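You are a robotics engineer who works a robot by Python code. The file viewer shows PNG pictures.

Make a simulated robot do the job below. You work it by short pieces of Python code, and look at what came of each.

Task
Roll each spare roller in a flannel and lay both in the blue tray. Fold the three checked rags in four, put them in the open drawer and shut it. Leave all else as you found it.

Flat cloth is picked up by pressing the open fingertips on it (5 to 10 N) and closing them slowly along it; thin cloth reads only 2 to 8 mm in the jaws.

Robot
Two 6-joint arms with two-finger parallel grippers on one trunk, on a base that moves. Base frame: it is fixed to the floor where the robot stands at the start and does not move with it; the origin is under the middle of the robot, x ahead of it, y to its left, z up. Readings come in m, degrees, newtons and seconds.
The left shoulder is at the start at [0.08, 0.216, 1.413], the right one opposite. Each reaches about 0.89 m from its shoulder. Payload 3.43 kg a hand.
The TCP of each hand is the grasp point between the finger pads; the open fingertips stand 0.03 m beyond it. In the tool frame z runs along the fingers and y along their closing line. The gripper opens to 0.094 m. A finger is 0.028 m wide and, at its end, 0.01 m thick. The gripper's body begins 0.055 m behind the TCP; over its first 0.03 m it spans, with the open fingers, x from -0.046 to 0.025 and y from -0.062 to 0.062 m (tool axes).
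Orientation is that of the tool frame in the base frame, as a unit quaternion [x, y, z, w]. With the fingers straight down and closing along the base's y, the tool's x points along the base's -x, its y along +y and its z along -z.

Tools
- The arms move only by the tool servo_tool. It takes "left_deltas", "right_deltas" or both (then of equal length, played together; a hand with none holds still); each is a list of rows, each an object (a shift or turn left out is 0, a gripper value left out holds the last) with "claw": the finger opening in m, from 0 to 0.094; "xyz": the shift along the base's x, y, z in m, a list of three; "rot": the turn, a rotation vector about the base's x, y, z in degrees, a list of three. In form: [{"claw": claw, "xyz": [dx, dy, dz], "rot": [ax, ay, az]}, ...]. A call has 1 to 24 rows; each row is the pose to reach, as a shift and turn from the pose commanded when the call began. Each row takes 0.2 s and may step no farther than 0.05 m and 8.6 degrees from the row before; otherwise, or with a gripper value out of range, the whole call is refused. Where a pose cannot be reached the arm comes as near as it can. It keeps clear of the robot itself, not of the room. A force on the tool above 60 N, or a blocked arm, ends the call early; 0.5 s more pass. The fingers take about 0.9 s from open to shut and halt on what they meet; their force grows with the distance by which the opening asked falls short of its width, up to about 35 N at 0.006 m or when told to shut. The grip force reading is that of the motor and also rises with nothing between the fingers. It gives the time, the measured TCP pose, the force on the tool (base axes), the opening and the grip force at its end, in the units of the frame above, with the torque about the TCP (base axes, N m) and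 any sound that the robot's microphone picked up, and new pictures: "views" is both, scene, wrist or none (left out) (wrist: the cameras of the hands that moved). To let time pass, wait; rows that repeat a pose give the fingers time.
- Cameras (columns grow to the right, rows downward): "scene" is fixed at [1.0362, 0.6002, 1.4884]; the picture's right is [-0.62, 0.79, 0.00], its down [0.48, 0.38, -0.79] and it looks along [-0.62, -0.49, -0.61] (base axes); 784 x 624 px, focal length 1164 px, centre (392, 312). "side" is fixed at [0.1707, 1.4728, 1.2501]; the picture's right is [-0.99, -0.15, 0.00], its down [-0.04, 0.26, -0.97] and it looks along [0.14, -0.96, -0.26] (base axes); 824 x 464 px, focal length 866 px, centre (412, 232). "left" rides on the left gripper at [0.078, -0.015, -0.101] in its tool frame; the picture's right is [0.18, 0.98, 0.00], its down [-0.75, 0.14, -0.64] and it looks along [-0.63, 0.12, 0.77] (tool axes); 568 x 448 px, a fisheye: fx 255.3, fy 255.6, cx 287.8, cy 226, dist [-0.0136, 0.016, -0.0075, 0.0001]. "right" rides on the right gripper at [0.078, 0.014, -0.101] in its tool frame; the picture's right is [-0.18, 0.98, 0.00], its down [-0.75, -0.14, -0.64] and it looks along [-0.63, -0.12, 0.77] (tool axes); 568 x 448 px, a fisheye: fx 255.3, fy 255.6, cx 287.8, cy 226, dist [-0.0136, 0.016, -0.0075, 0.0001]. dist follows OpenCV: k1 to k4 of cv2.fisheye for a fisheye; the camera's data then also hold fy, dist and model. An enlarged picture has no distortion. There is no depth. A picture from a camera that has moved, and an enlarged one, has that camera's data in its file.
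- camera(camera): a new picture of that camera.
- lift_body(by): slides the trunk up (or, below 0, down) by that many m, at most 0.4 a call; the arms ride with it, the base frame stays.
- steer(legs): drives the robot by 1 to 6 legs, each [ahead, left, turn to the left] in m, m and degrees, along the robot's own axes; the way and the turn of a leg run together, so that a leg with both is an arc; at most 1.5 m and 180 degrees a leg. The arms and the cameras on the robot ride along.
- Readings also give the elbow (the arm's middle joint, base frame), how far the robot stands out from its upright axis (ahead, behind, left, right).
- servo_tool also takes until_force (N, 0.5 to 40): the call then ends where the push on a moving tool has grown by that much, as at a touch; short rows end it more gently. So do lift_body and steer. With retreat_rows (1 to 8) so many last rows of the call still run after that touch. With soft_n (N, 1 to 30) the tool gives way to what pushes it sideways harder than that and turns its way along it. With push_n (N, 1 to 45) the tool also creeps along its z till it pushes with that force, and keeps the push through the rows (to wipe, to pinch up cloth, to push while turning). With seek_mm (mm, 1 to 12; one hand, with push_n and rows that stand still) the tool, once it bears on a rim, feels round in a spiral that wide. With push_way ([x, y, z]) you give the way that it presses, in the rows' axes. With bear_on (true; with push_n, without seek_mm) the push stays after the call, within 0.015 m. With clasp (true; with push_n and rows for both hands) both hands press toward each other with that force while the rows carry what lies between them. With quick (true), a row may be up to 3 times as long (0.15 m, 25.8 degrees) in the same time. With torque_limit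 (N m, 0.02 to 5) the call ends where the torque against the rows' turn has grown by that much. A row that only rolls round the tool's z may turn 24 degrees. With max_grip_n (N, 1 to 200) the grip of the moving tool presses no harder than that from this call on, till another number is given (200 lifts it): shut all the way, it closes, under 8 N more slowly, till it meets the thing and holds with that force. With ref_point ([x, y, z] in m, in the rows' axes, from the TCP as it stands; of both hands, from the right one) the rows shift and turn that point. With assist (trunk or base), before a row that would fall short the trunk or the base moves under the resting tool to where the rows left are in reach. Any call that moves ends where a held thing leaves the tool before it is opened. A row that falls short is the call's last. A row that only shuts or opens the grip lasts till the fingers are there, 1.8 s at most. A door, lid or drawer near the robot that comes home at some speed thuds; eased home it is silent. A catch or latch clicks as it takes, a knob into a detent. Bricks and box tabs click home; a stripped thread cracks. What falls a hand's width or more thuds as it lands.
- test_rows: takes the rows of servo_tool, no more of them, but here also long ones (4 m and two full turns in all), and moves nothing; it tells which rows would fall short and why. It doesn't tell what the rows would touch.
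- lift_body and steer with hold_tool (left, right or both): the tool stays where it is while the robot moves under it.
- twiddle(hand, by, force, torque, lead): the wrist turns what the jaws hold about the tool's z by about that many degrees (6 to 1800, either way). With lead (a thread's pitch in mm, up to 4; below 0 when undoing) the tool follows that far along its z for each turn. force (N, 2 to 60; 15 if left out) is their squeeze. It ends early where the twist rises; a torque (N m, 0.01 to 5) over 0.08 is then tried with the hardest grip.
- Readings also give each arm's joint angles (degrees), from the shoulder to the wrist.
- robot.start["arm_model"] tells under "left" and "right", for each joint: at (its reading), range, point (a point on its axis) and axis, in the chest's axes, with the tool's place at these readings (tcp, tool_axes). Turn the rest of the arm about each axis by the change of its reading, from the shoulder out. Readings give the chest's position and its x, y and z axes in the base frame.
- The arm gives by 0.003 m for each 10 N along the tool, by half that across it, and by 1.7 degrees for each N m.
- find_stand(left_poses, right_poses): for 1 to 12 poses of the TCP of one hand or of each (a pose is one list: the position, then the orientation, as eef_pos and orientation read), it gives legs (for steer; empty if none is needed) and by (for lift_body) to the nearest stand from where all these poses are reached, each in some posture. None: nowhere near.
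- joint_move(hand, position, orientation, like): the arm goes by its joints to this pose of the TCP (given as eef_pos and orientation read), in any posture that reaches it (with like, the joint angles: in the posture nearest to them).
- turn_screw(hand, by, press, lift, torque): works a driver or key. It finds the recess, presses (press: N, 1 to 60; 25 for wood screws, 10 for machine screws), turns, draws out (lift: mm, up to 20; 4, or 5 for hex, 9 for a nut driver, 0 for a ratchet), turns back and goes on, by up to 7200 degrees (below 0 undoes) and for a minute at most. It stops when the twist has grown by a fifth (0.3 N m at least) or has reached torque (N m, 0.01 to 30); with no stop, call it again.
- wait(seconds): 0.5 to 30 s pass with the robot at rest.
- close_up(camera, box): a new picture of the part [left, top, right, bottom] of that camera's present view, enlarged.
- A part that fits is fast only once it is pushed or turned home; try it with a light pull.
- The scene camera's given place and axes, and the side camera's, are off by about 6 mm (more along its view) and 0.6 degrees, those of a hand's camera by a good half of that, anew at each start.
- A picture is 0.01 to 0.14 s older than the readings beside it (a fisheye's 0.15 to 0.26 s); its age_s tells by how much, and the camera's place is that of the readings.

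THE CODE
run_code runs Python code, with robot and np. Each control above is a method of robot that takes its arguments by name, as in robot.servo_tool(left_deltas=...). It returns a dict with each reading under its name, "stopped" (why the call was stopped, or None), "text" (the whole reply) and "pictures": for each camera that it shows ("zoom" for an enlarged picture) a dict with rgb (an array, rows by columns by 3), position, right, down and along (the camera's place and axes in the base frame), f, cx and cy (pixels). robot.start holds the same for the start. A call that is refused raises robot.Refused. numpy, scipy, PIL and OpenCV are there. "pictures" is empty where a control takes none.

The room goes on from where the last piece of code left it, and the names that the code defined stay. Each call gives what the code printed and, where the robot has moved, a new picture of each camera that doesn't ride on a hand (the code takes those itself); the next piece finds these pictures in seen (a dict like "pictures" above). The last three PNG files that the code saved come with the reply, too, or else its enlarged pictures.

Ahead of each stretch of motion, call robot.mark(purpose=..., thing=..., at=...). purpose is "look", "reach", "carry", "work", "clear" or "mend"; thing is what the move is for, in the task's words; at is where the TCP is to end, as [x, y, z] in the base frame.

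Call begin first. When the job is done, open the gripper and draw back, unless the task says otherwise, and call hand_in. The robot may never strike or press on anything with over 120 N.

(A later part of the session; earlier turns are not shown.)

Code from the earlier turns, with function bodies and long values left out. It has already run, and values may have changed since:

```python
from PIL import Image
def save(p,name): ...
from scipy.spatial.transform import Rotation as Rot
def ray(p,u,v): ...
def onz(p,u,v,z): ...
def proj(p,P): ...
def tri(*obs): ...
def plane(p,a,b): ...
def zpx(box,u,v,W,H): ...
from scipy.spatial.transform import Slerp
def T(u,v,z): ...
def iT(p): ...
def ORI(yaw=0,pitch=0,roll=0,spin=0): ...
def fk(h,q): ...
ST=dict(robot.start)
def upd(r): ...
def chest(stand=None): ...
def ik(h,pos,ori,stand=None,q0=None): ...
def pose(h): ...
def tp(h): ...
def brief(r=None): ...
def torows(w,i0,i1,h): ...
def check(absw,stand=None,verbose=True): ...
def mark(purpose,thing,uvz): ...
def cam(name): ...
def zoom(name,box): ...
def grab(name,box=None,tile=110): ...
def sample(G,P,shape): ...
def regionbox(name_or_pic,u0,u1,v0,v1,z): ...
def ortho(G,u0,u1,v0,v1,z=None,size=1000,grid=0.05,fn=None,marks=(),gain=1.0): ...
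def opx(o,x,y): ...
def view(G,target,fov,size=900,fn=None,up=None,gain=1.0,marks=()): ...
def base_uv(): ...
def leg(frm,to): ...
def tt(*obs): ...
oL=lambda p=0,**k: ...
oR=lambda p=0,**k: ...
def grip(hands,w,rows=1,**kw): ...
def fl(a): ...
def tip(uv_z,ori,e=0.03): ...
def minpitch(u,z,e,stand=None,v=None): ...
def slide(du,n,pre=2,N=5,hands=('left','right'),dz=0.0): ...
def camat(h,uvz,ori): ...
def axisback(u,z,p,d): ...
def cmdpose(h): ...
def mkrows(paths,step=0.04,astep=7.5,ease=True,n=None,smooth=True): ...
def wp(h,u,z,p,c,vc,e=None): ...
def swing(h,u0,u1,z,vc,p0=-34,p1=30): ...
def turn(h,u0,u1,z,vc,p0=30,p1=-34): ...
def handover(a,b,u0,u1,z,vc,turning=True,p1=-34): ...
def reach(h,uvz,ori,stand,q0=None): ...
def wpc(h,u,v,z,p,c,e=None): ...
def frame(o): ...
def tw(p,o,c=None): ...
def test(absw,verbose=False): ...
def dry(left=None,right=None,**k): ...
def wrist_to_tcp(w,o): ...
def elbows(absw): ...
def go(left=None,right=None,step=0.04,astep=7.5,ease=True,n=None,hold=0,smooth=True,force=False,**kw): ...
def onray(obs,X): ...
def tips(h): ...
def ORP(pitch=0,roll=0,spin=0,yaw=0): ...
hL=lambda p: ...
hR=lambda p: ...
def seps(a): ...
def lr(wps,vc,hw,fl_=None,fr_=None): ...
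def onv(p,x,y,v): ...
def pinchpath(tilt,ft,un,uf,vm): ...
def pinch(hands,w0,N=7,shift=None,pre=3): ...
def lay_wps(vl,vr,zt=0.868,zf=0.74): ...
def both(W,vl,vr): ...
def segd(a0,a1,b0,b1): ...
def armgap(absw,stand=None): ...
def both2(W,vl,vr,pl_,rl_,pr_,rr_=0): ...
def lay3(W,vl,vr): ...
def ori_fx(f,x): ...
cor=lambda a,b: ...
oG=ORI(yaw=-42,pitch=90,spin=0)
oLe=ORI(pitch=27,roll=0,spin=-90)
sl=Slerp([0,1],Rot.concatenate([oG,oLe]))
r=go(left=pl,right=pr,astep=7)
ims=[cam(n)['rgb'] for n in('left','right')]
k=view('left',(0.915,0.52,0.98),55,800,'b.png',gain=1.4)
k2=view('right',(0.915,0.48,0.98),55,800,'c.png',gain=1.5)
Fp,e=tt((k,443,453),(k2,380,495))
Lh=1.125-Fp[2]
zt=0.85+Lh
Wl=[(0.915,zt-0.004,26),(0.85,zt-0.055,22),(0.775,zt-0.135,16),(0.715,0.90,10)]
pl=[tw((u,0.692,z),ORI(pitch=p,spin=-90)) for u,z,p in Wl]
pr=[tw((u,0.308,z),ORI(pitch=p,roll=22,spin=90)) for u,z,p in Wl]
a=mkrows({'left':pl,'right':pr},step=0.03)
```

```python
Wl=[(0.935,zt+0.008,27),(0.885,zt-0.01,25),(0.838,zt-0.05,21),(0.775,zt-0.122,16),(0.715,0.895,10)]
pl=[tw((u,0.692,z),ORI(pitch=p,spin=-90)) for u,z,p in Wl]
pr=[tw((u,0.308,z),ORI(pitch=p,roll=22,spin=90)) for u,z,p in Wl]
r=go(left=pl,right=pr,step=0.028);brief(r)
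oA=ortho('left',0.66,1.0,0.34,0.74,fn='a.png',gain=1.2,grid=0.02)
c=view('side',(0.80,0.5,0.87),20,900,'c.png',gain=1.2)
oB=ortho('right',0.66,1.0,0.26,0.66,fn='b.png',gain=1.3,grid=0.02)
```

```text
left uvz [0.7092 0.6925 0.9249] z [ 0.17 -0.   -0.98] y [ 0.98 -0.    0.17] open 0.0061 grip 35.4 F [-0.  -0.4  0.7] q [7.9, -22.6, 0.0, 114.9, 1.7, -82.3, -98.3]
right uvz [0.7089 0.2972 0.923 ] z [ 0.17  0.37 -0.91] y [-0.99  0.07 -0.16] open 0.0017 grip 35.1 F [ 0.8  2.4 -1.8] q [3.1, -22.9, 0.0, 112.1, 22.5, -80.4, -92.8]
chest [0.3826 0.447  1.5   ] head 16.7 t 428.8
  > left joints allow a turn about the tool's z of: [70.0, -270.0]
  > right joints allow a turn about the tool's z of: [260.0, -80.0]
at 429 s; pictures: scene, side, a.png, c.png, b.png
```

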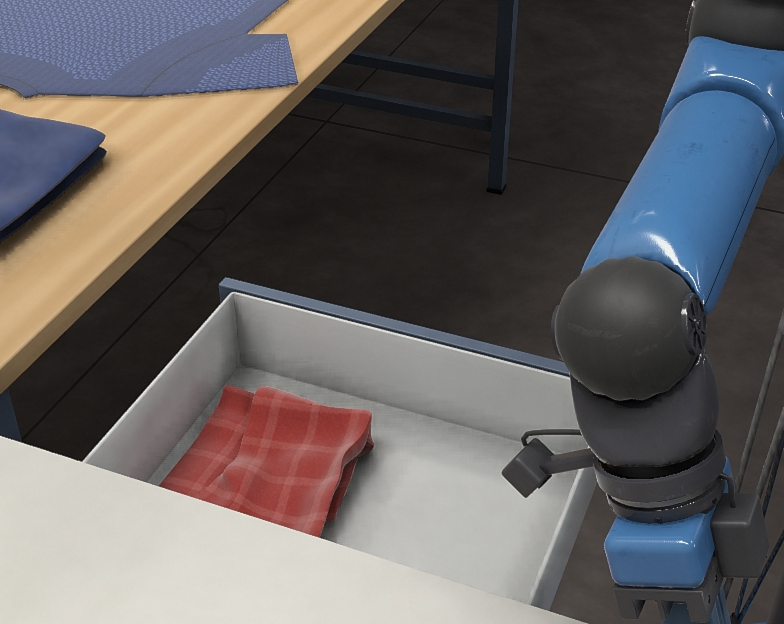

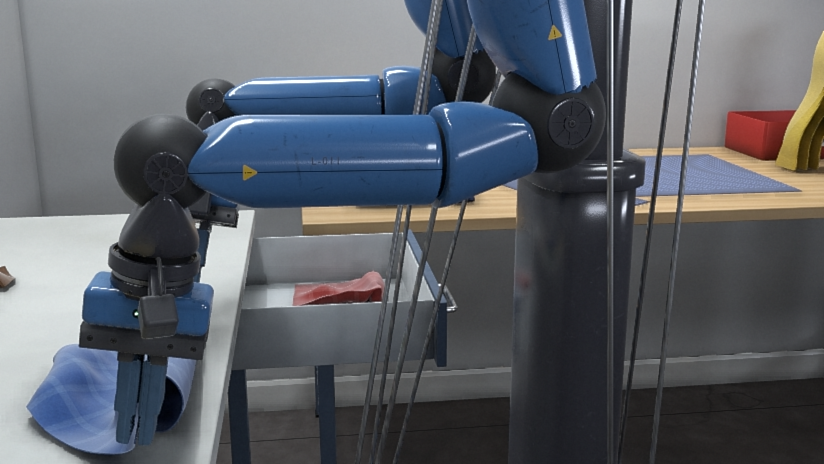

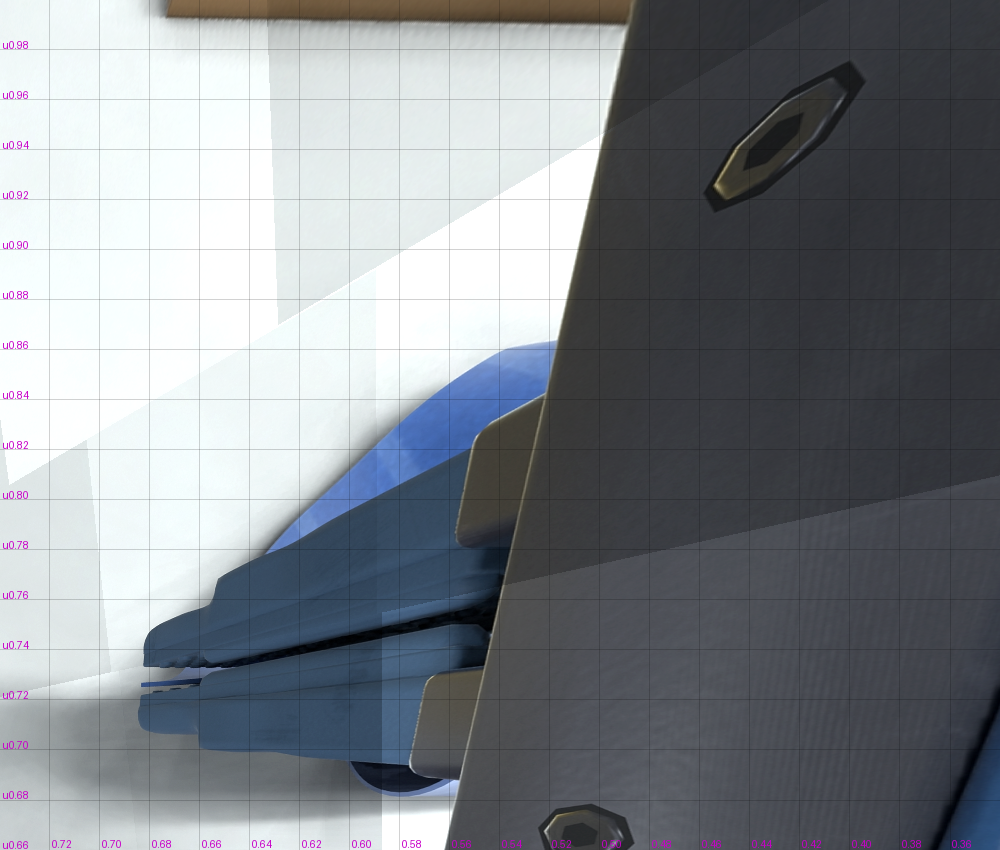

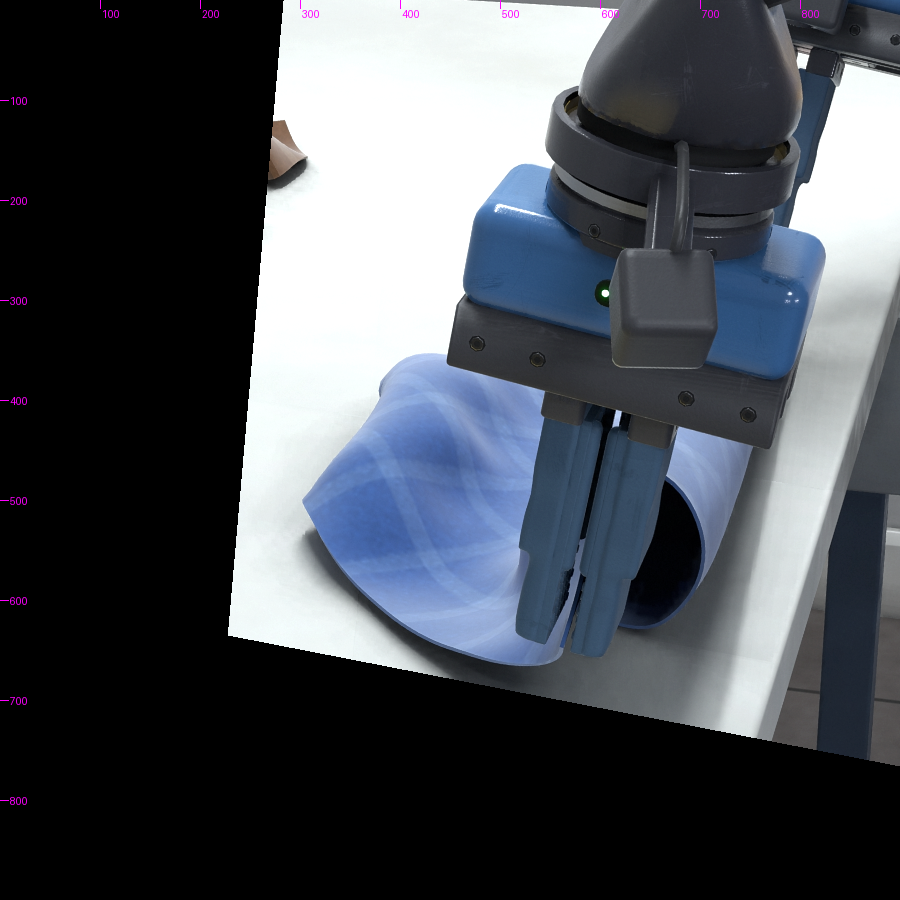

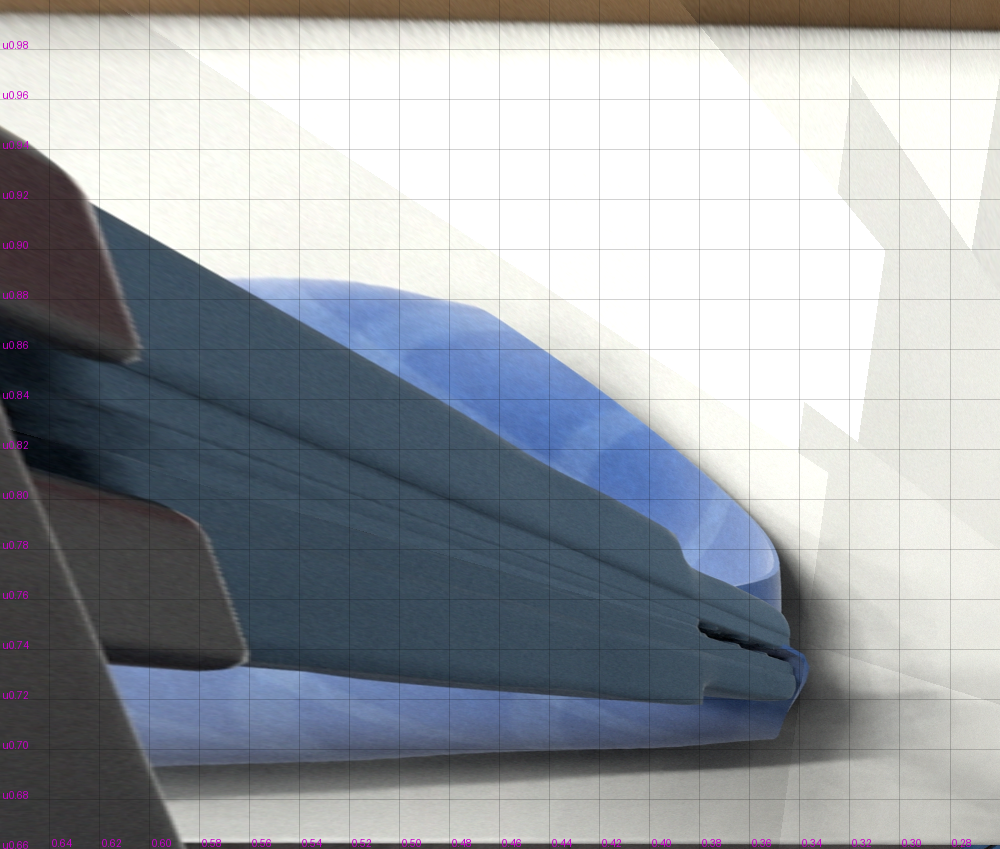

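```python
import inspect
print(tips('left'),tips('right'),brief(ST) if callable(brief) else '')
a=view('scene',(0.8,0.5,0.87),42,size=1000,fn='a.png')
b=view('side',(0.8,0.5,0.88),28,size=1000,fn='b.png')
c=ortho('scene',0.6,1.3,-0.1,0.85,z=0.855,fn='c.png',size=1100)
```

```text
left uvz [0.7092 0.6925 0.9249] z [ 0.17 -0.   -0.98] y [ 0.98 -0.    0.17] open 0.0061 grip 35.4 F [-0.  -0.4  0.7] q [7.9, -22.6, 0.0, 114.9, 1.7, -82.3, -98.3]
right uvz [0.7089 0.2972 0.923 ] z [ 0.17  0.37 -0.91] y [-0.99  0.07 -0.16] open 0.0017 grip 35.1 F [ 0.8  2.4 -1.8] q [3.1, -22.9, 0.0, 112.1, 22.5, -80.4, -92.8]
chest [0.3826 0.447  1.5   ] head 16.7 t 428.8
  > left joints allow a turn about the tool's z of: [70.0, -270.0]
  > right joints allow a turn about the tool's z of: [260.0, -80.0]
[0.7144 0.6924 0.8954] [0.714  0.3083 0.8956] None
at 429 s; pictures: a.png, b.png, c.png
```

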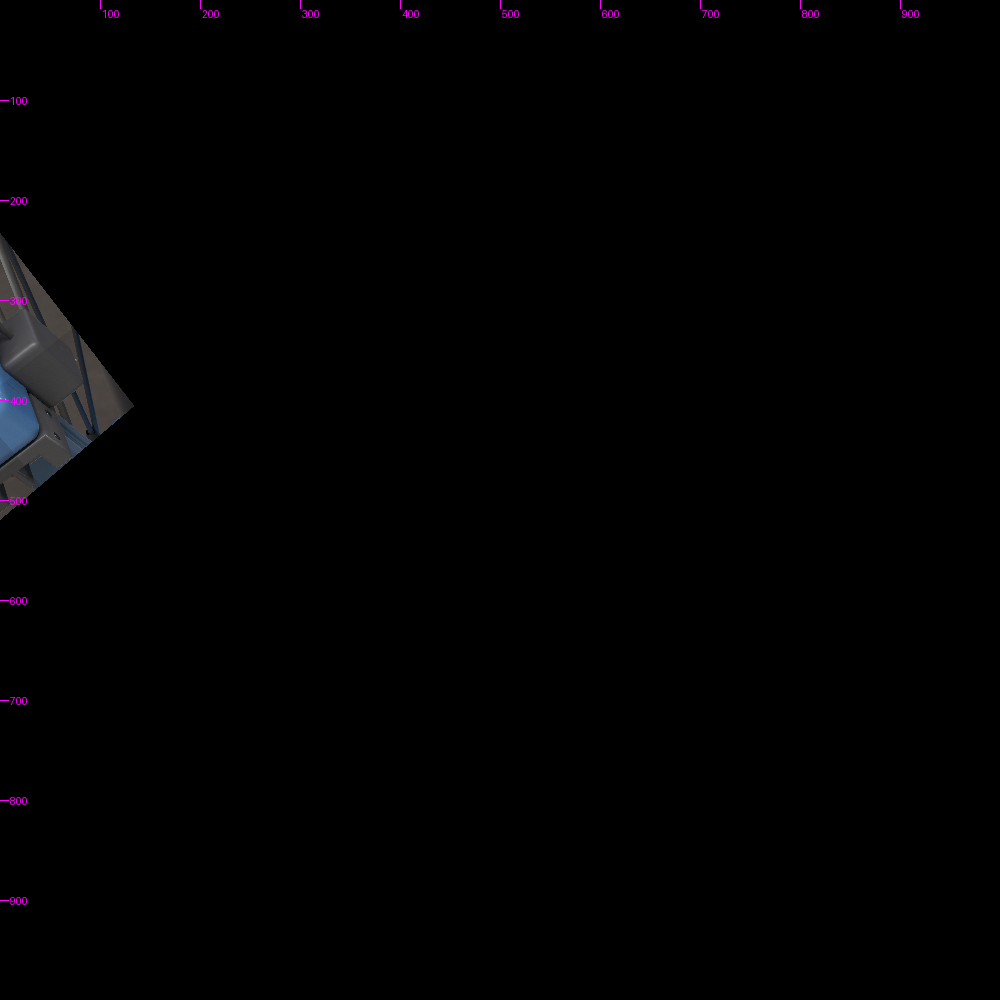

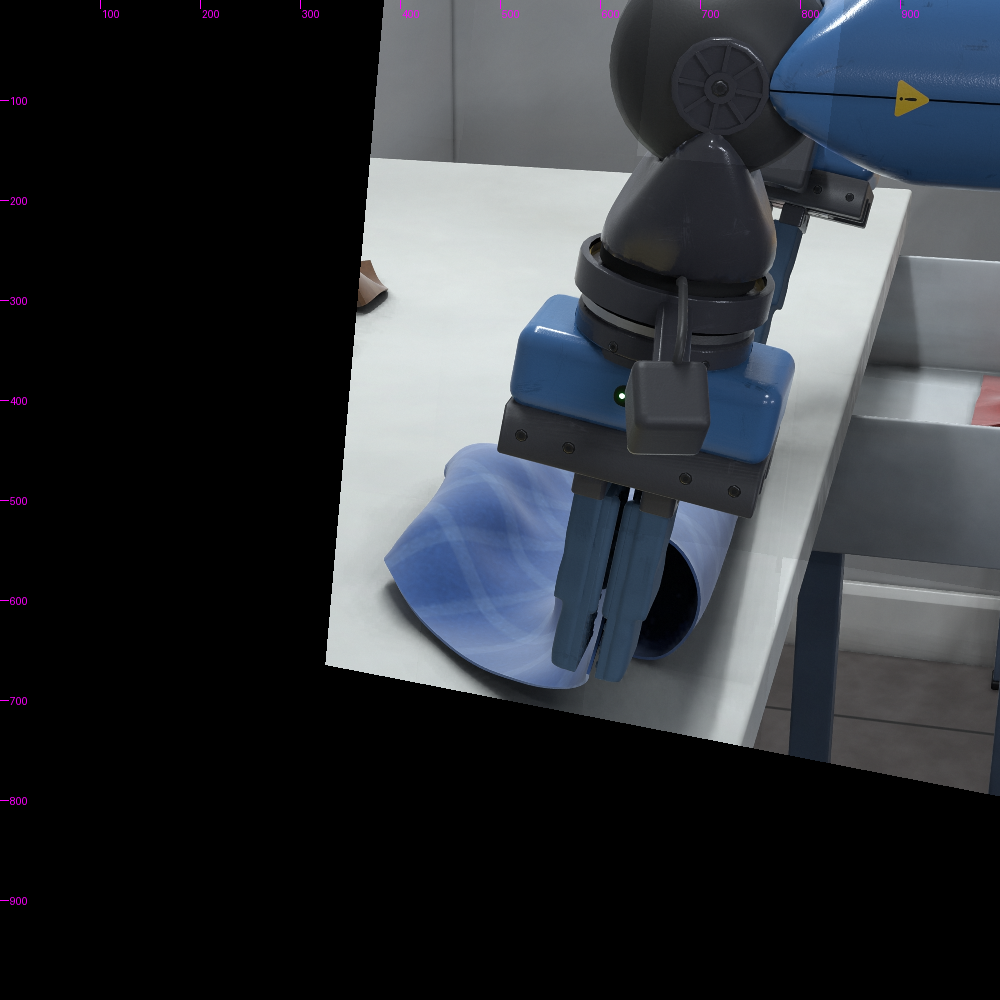

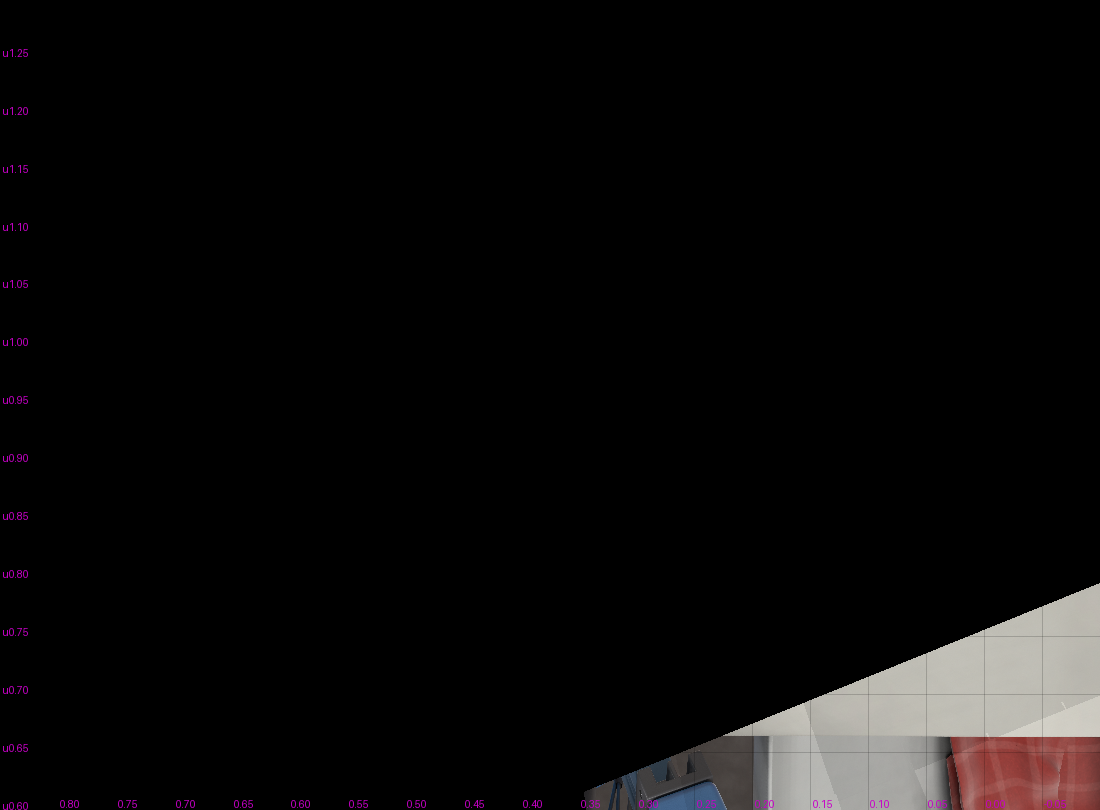

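```python
GL=grab('left');GR=grab('right')
a=view(GL,(0.79,0.5,0.87),75,size=1000,fn='a.png',gain=1.2)
b=view(GR,(0.79,0.5,0.87),75,size=1000,fn='b.png',gain=1.2)
c=view('side',(0.78,0.55,0.88),14,size=1000,fn='c.png',gain=1.2)
for G in (GL,GR): print(iT(G['base']['position']))
```

```text
[0.6776 0.7712 1.0216]
[0.678  0.1876 0.9848]
at 429 s; pictures: a.png, b.png, c.png
```

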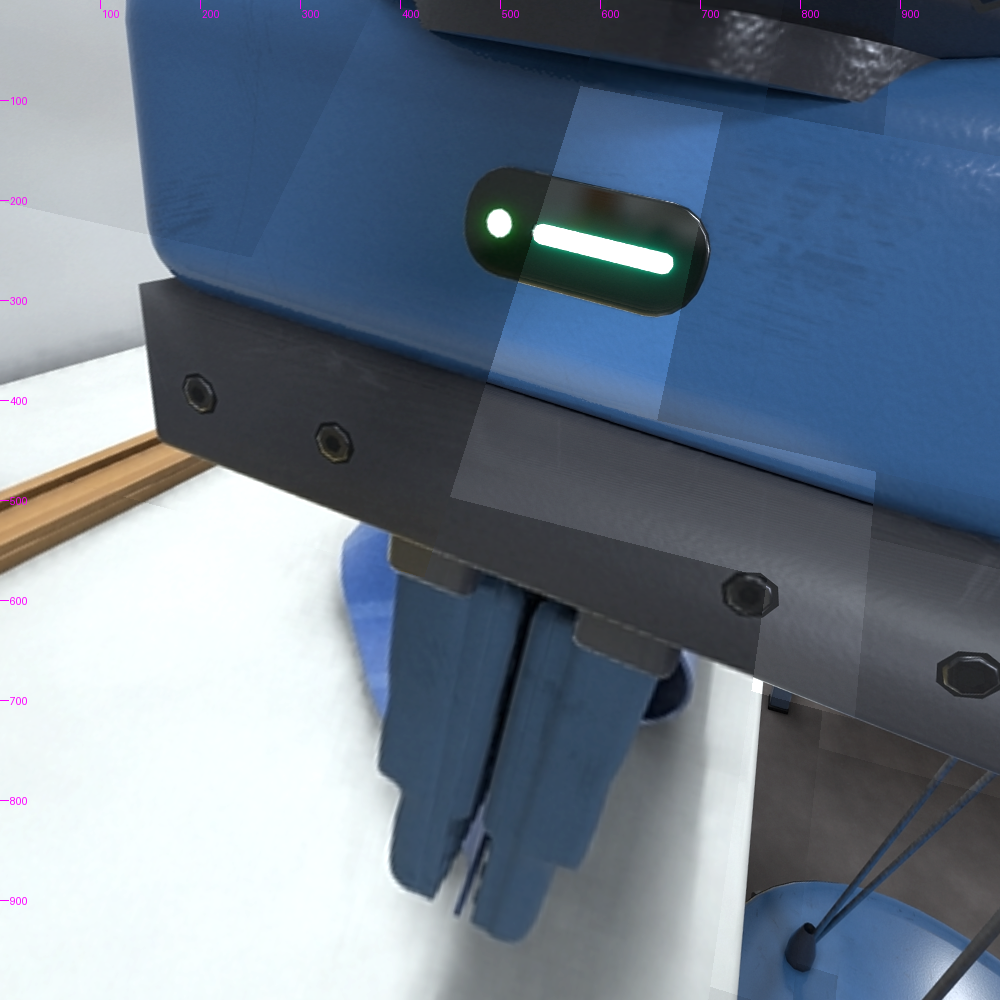

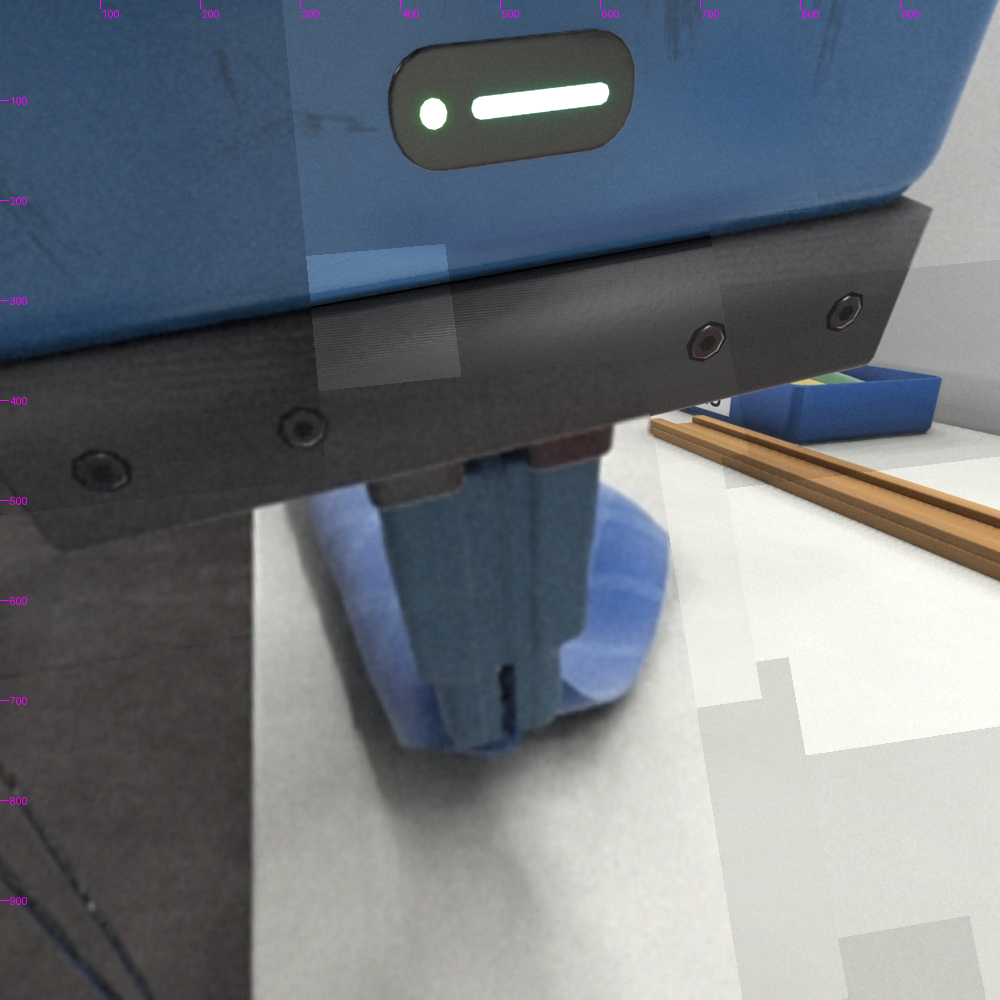

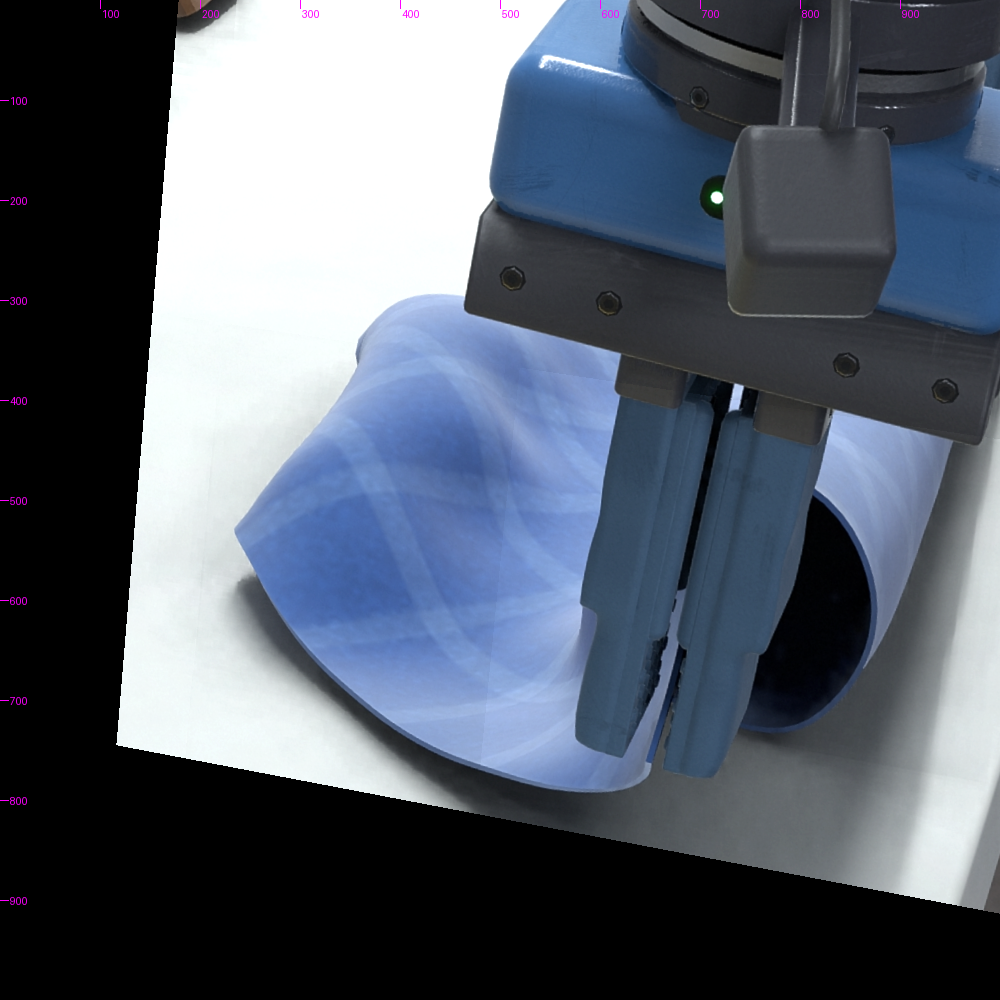

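```python
W=[(0.67,0,0.897,2,0,2,22),(0.63,0,0.90,-6,0,-6,22)]
P=lay3(W,0.692,0.308)
absw=mkrows(P,0.03,7.5,True,None,True)
t=test(absw);print(t['text']);elbows(absw);print(armgap(absw))
```

```text
every row is in reach
left elbow radius [0.203, 0.203, 0.202, 0.202, 0.202]
right elbow radius [0.212, 0.212, 0.212, 0.212, 0.213]
[0.396, 0.396, 0.395, 0.395, 0.395]
at 429 s; pictures: scene, side
```

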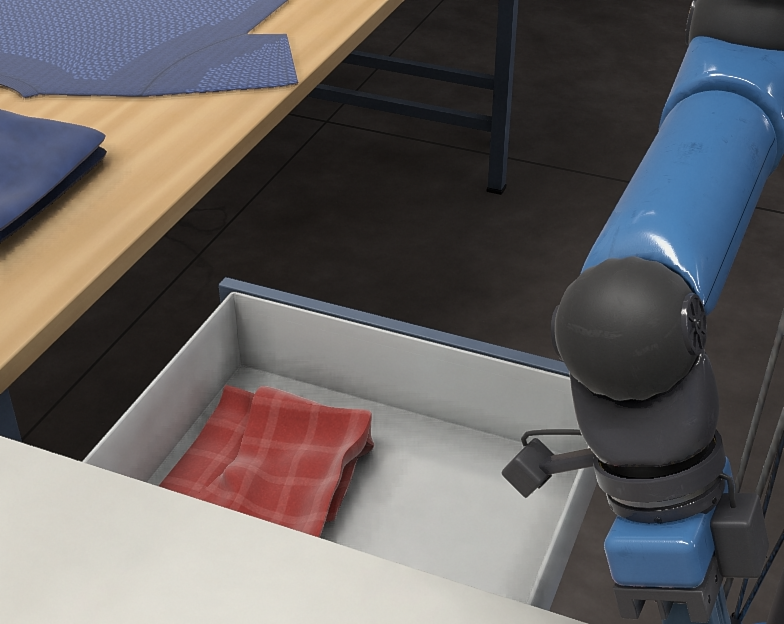

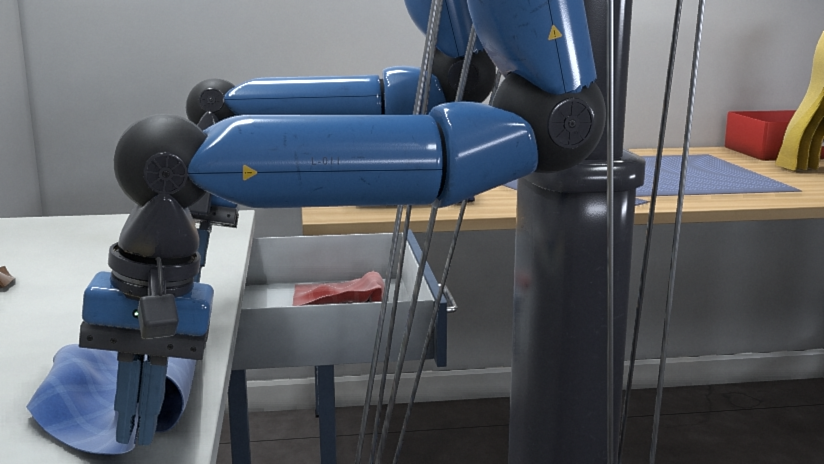

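```python
mark('mend','blue checked rag',(0.65,0.5,0.93))
r=go(**lay3([(0.652,0,0.905,0,0,0,22)],0.692,0.308),step=0.025)
brief(r)
c=view('side',(0.76,0.55,0.88),16,size=1000,fn='c.png',gain=1.2)
b=view('right',(0.76,0.5,0.87),75,size=900,fn='b.png',gain=1.2)
```

```text
left uvz [0.6525 0.6919 0.9349] z [-0. -0. -1.] y [ 1. -0. -0.] open 0.0061 grip 34.8 F [-0.7 -0.3 -1.1] q [8.4, -26.1, 0.0, 119.5, 0.1, -93.6, -98.8]
right uvz [0.6524 0.296  0.9326] z [ 0.    0.38 -0.93] y [-1. -0. -0.] open 0.0017 grip 35.2 F [ 0.3  1.6 -0.8] q [4.3, -26.6, 0.0, 116.6, 22.2, -91.5, -93.8]
chest [0.3831 0.4471 1.4999] head 16.7 t 430.1
  > left joints allow a turn about the tool's z of: [70.0, -270.0]
  > right joints allow a turn about the tool's z of: [260.0, -70.0]
at 433 s; pictures: scene, side, c.png, b.png
```

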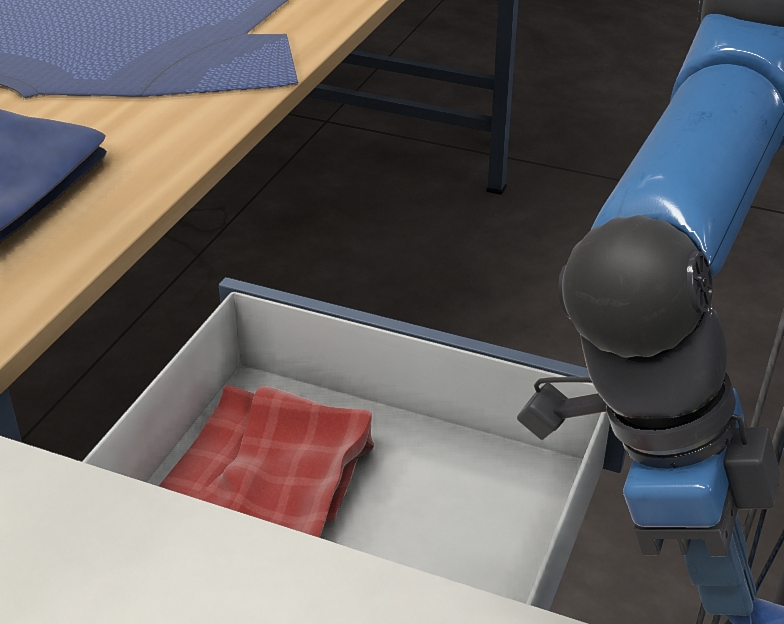

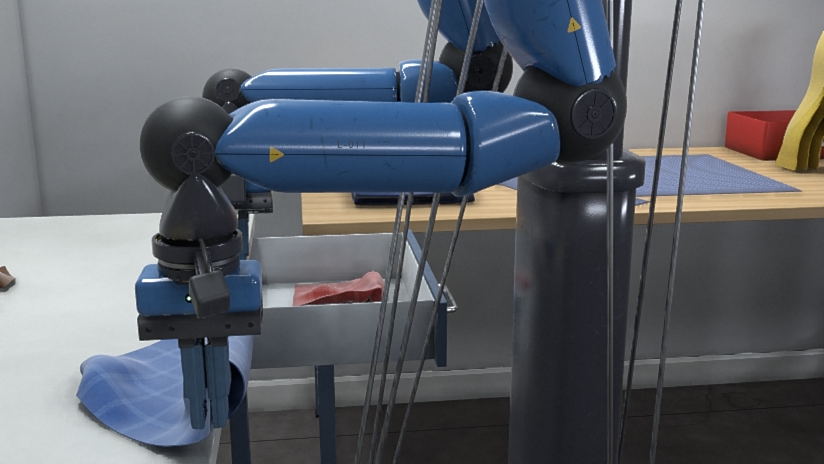

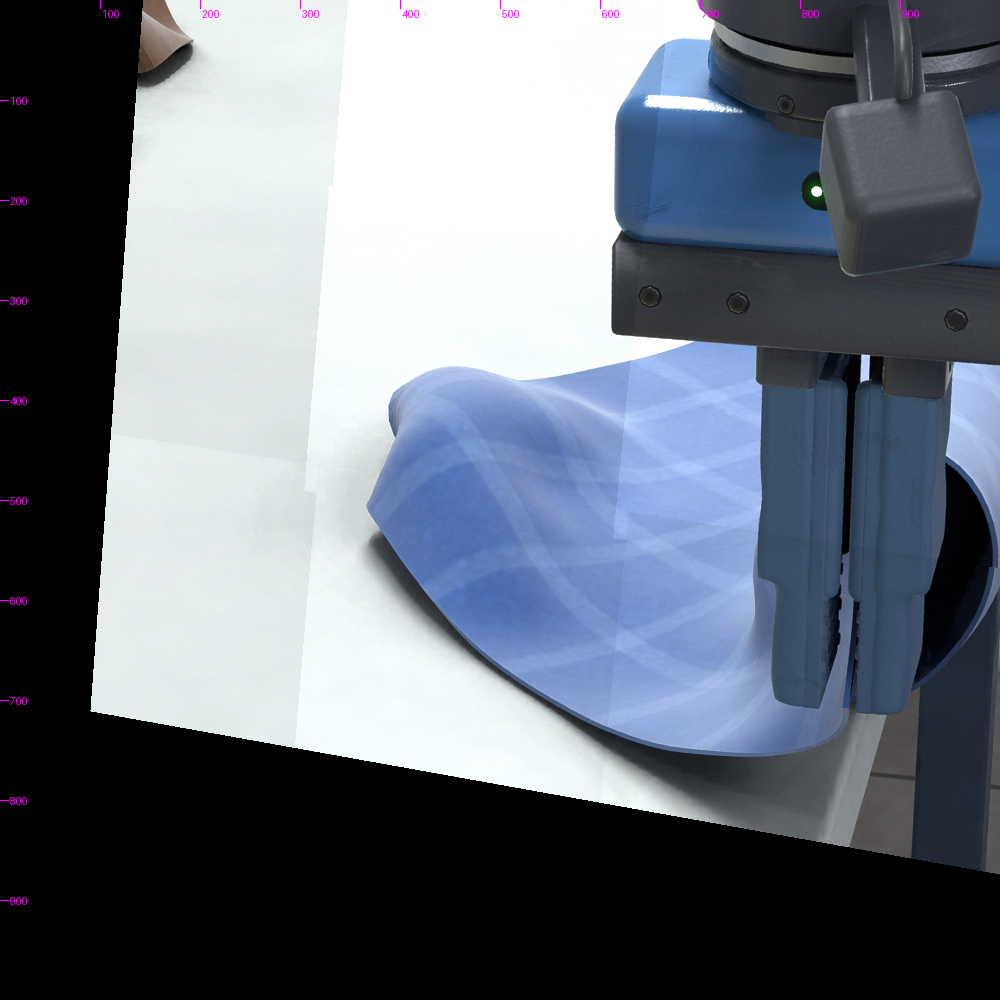

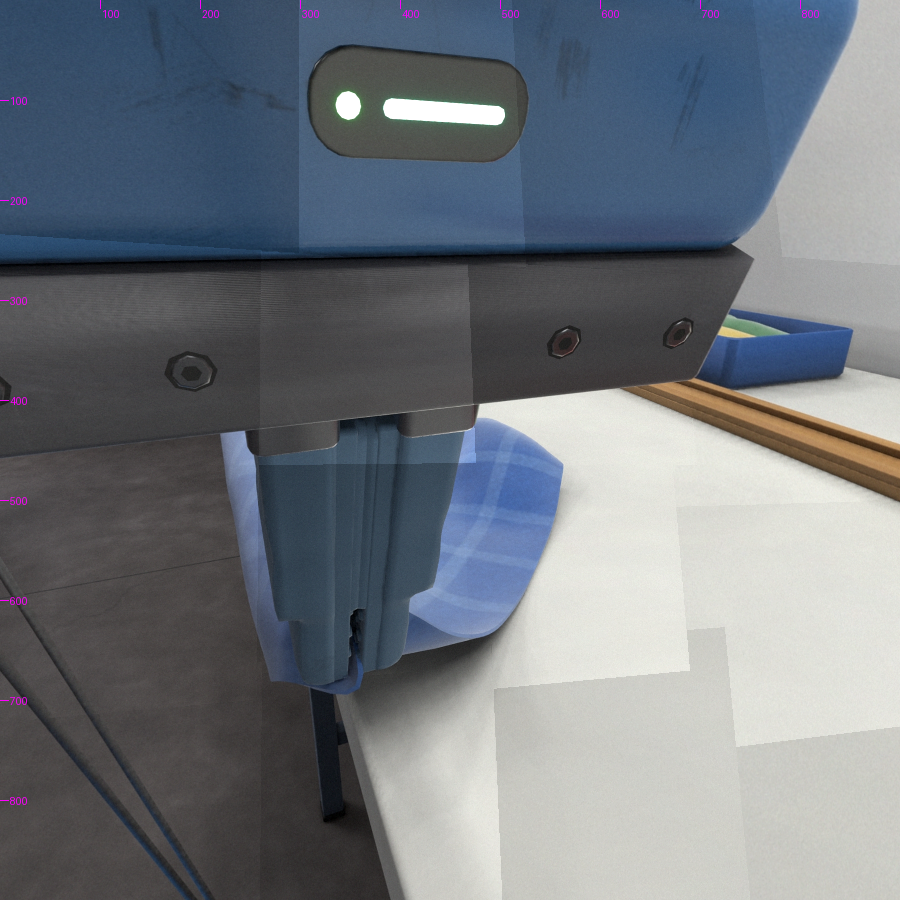

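```python
for z in (0.86,0.87,0.88):
    print(z,'side L corner',iT(onz(c,367,510,z)),'side far',iT(onz(c,388,410,z)),'right cam',iT(onz(b,563,465,z)))
c2=view('side',(0.83,0.52,0.875),6,size=1000,fn='c.png',gain=1.2)
b2=view('right',(0.83,0.5,0.875),25,size=900,fn='b.png',gain=1.2)
a2=view('left',(0.83,0.5,0.875),35,size=900,fn='a.png',gain=1.2)
```

```text
0.86 side L corner [0.8035 0.5203 0.86  ] side far [0.8156 0.4505 0.86  ] right cam [0.8256 0.4748 0.86  ]
0.87 side L corner [0.7976 0.542  0.87  ] side far [0.8094 0.474  0.87  ] right cam [0.812  0.4537 0.87  ]
0.88 side L corner [0.7918 0.5637 0.88  ] side far [0.8033 0.4975 0.88  ] right cam [0.7984 0.4326 0.88  ]
at 433 s; pictures: c.png, b.png, a.png
```

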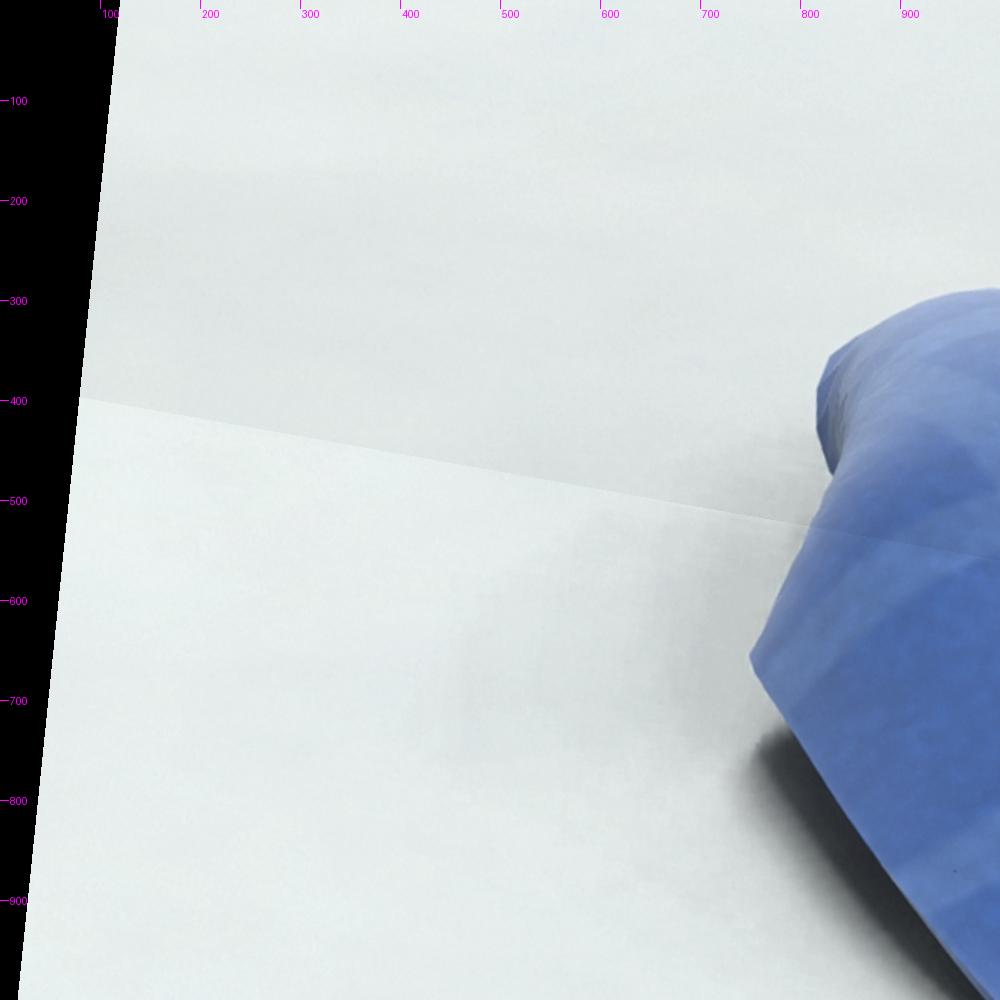

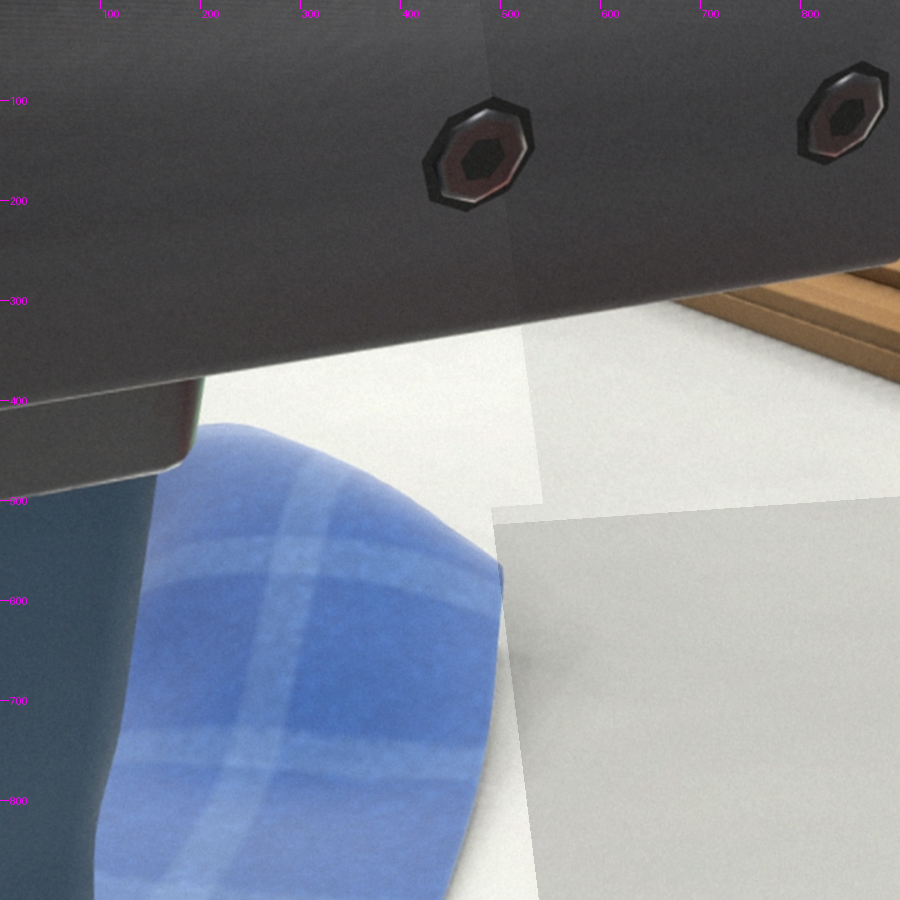

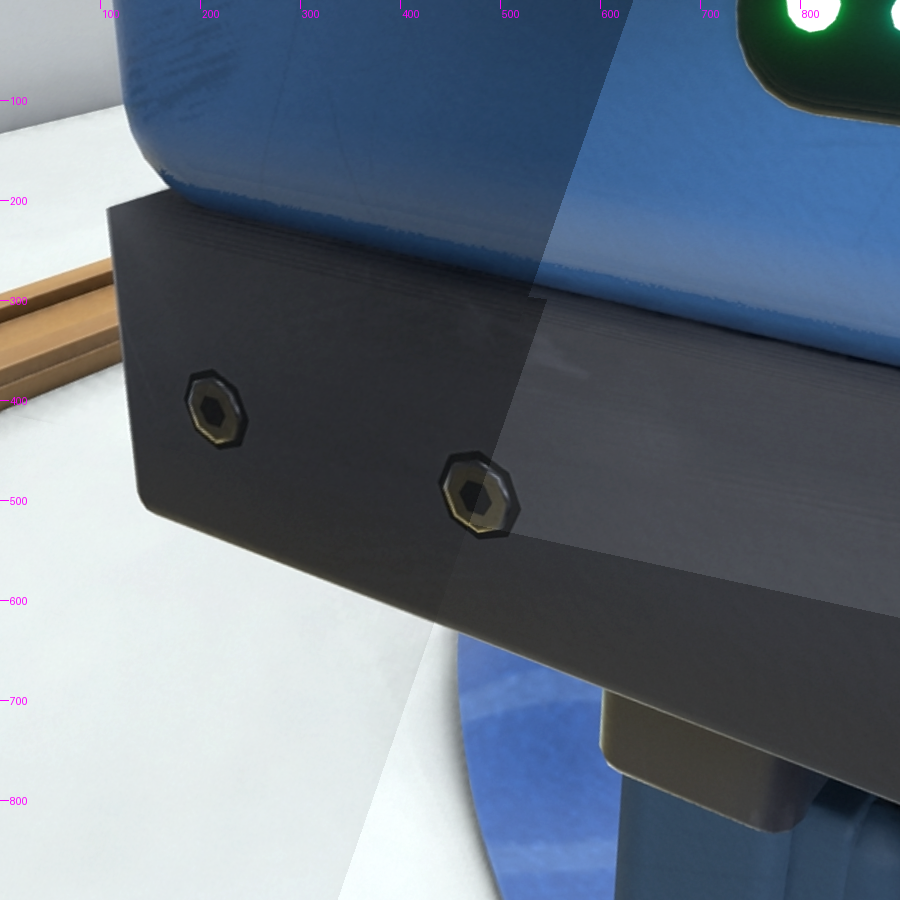

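```python
W=[(0.665,0,0.99,8,0,8,22),(0.715,0,1.085,18,0,18,22),(0.78,0,1.135,26,0,26,22)]
P=lay3(W,0.692,0.308)
absw=mkrows(P,0.04,7.5,True,None,True);print(test(absw)['text'])
mark('mend','blue checked rag',(0.77,0.5,1.16))
r=go(**P,step=0.04)
brief(r)
c=view('side',(0.78,0.5,1.0),26,size=1000,fn='c.png',gain=1.2)
b=view('right',(0.78,0.5,0.95),85,size=900,fn='b.png',gain=1.2)
a=view('left',(0.78,0.5,0.95),85,size=900,fn='a.png',gain=1.2)
```

```text
left hand would fall short: row 6, 7, 8 (row 6: joint 3 at its end (1 is at the shoulder); short by 0.025 m and 3.0 degrees; no clear posture reaches the last pose from here; it does with the base 0.0 m ahead and 0.1 to the left; it does with the tool turned by [13.0, 4.0, 7.0] degrees about the base axes; with assist the robot looks for a place from which the rows are in reach)
left rows 8 maxerr 6.2 bad [np.int64(6), np.int64(7)] qmin [   7.4  -28.6    0.   119.4    0.  -112.4  -99.3] qmax [  9.5  -9.4   0.  147.    3.7 -93.5 -95.6] maxdq 7.4
right rows 8 maxerr 0.0 bad [] qmin [   1.   -29.9    0.   116.6   20.8 -105.2  -93.7] qmax [  4.2 -12.4   0.  146.8  22.5 -91.4 -75. ] maxdq 7.7
left elbow radius [0.202, 0.202, 0.202, 0.201, 0.2, 0.201, 0.205, 0.215, 0.22]
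right elbow radius [0.212, 0.213, 0.215, 0.217, 0.216, 0.213, 0.213, 0.215, 0.218]
Traceback (most recent call last):
  File "code156", line 5, in <module>
    r=go(**P,step=0.04)
  File "code64", line 8, in go
    check(absw);elbows(absw);raise RuntimeError(t['text'])
                             ^^^^^^^^^^^^^^^^^^^^^^^^^^^^^
RuntimeError: left hand would fall short: row 6, 7, 8 (row 6: joint 3 at its end (1 is at the shoulder); short by 0.025 m and 3.0 degrees; no clear posture reaches the last pose from here; it does with the base 0.0 m ahead and 0.1 to the left; it does with the tool turned by [13.0, 4.0, 7.0] degrees about the base axes; with assist the robot looks for a place from which the rows are in reach)
at 433 s; pictures: scene, side
```

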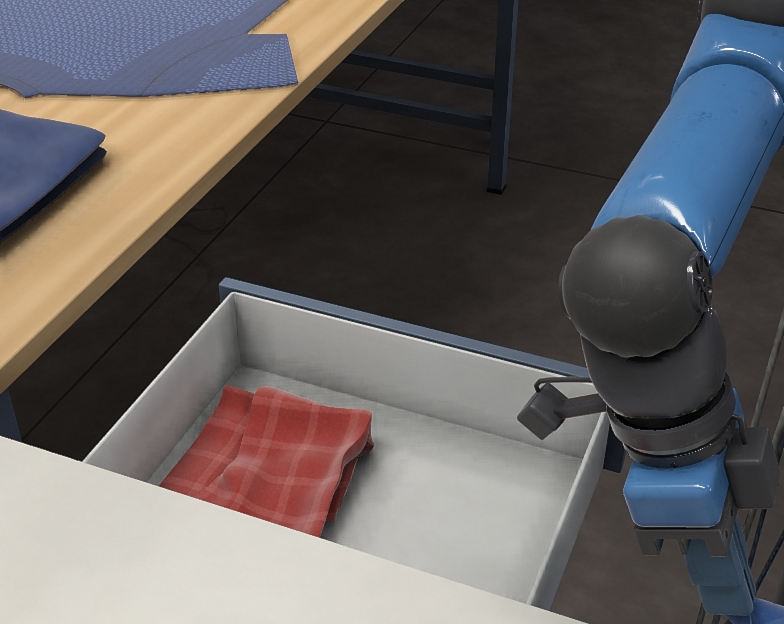

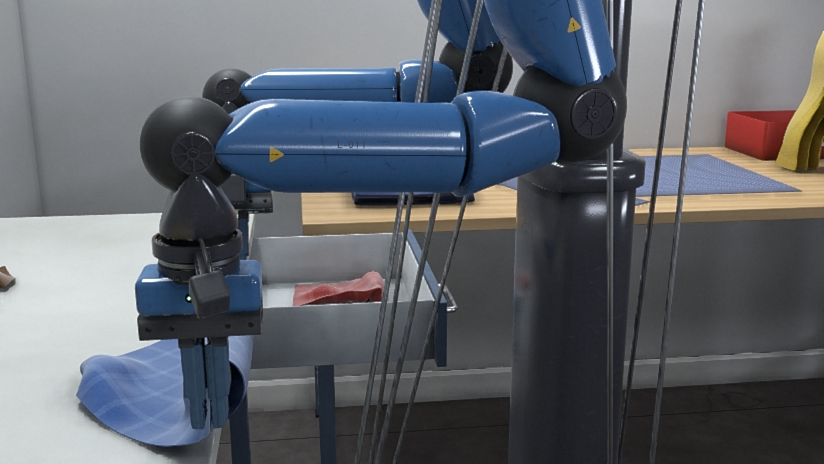

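```python
W=[(0.685,0,0.99,6,0,6,22),(0.76,0,1.075,14,0,14,22),(0.845,0,1.125,22,0,22,22)]
P=lay3(W,0.692,0.308)
r=go(**P,step=0.04)
brief(r)
c=view('side',(0.80,0.5,1.0),26,size=1000,fn='c.png',gain=1.2)
b=view('right',(0.84,0.5,0.95),85,size=900,fn='b.png',gain=1.2)
a=view('left',(0.84,0.5,0.95),85,size=900,fn='a.png',gain=1.2)
```

```text
left uvz [0.8343 0.6918 1.1531] z [ 0.37 -0.   -0.93] y [0.93 0.   0.37] open 0.0061 grip 35.1 F [-2.  -0.2 -0.5] q [5.3, 2.3, 0.0, 134.0, 2.3, -114.5, -94.1]
right uvz [0.8336 0.2979 1.1509] z [ 0.38  0.35 -0.86] y [-0.93  0.14 -0.35] open 0.0017 grip 34.8 F [ 0.5  2.6 -1.4] q [1.3, -0.3, 0.0, 133.3, 22.0, -108.4, -75.1]
chest [0.3828 0.447  1.5   ] head 16.7 t 435.7
  > left joints allow a turn about the tool's z of: [70.0, -260.0]
  > right joints allow a turn about the tool's z of: [240.0, -90.0]
at 439 s; pictures: scene, side, c.png, b.png, a.png
```

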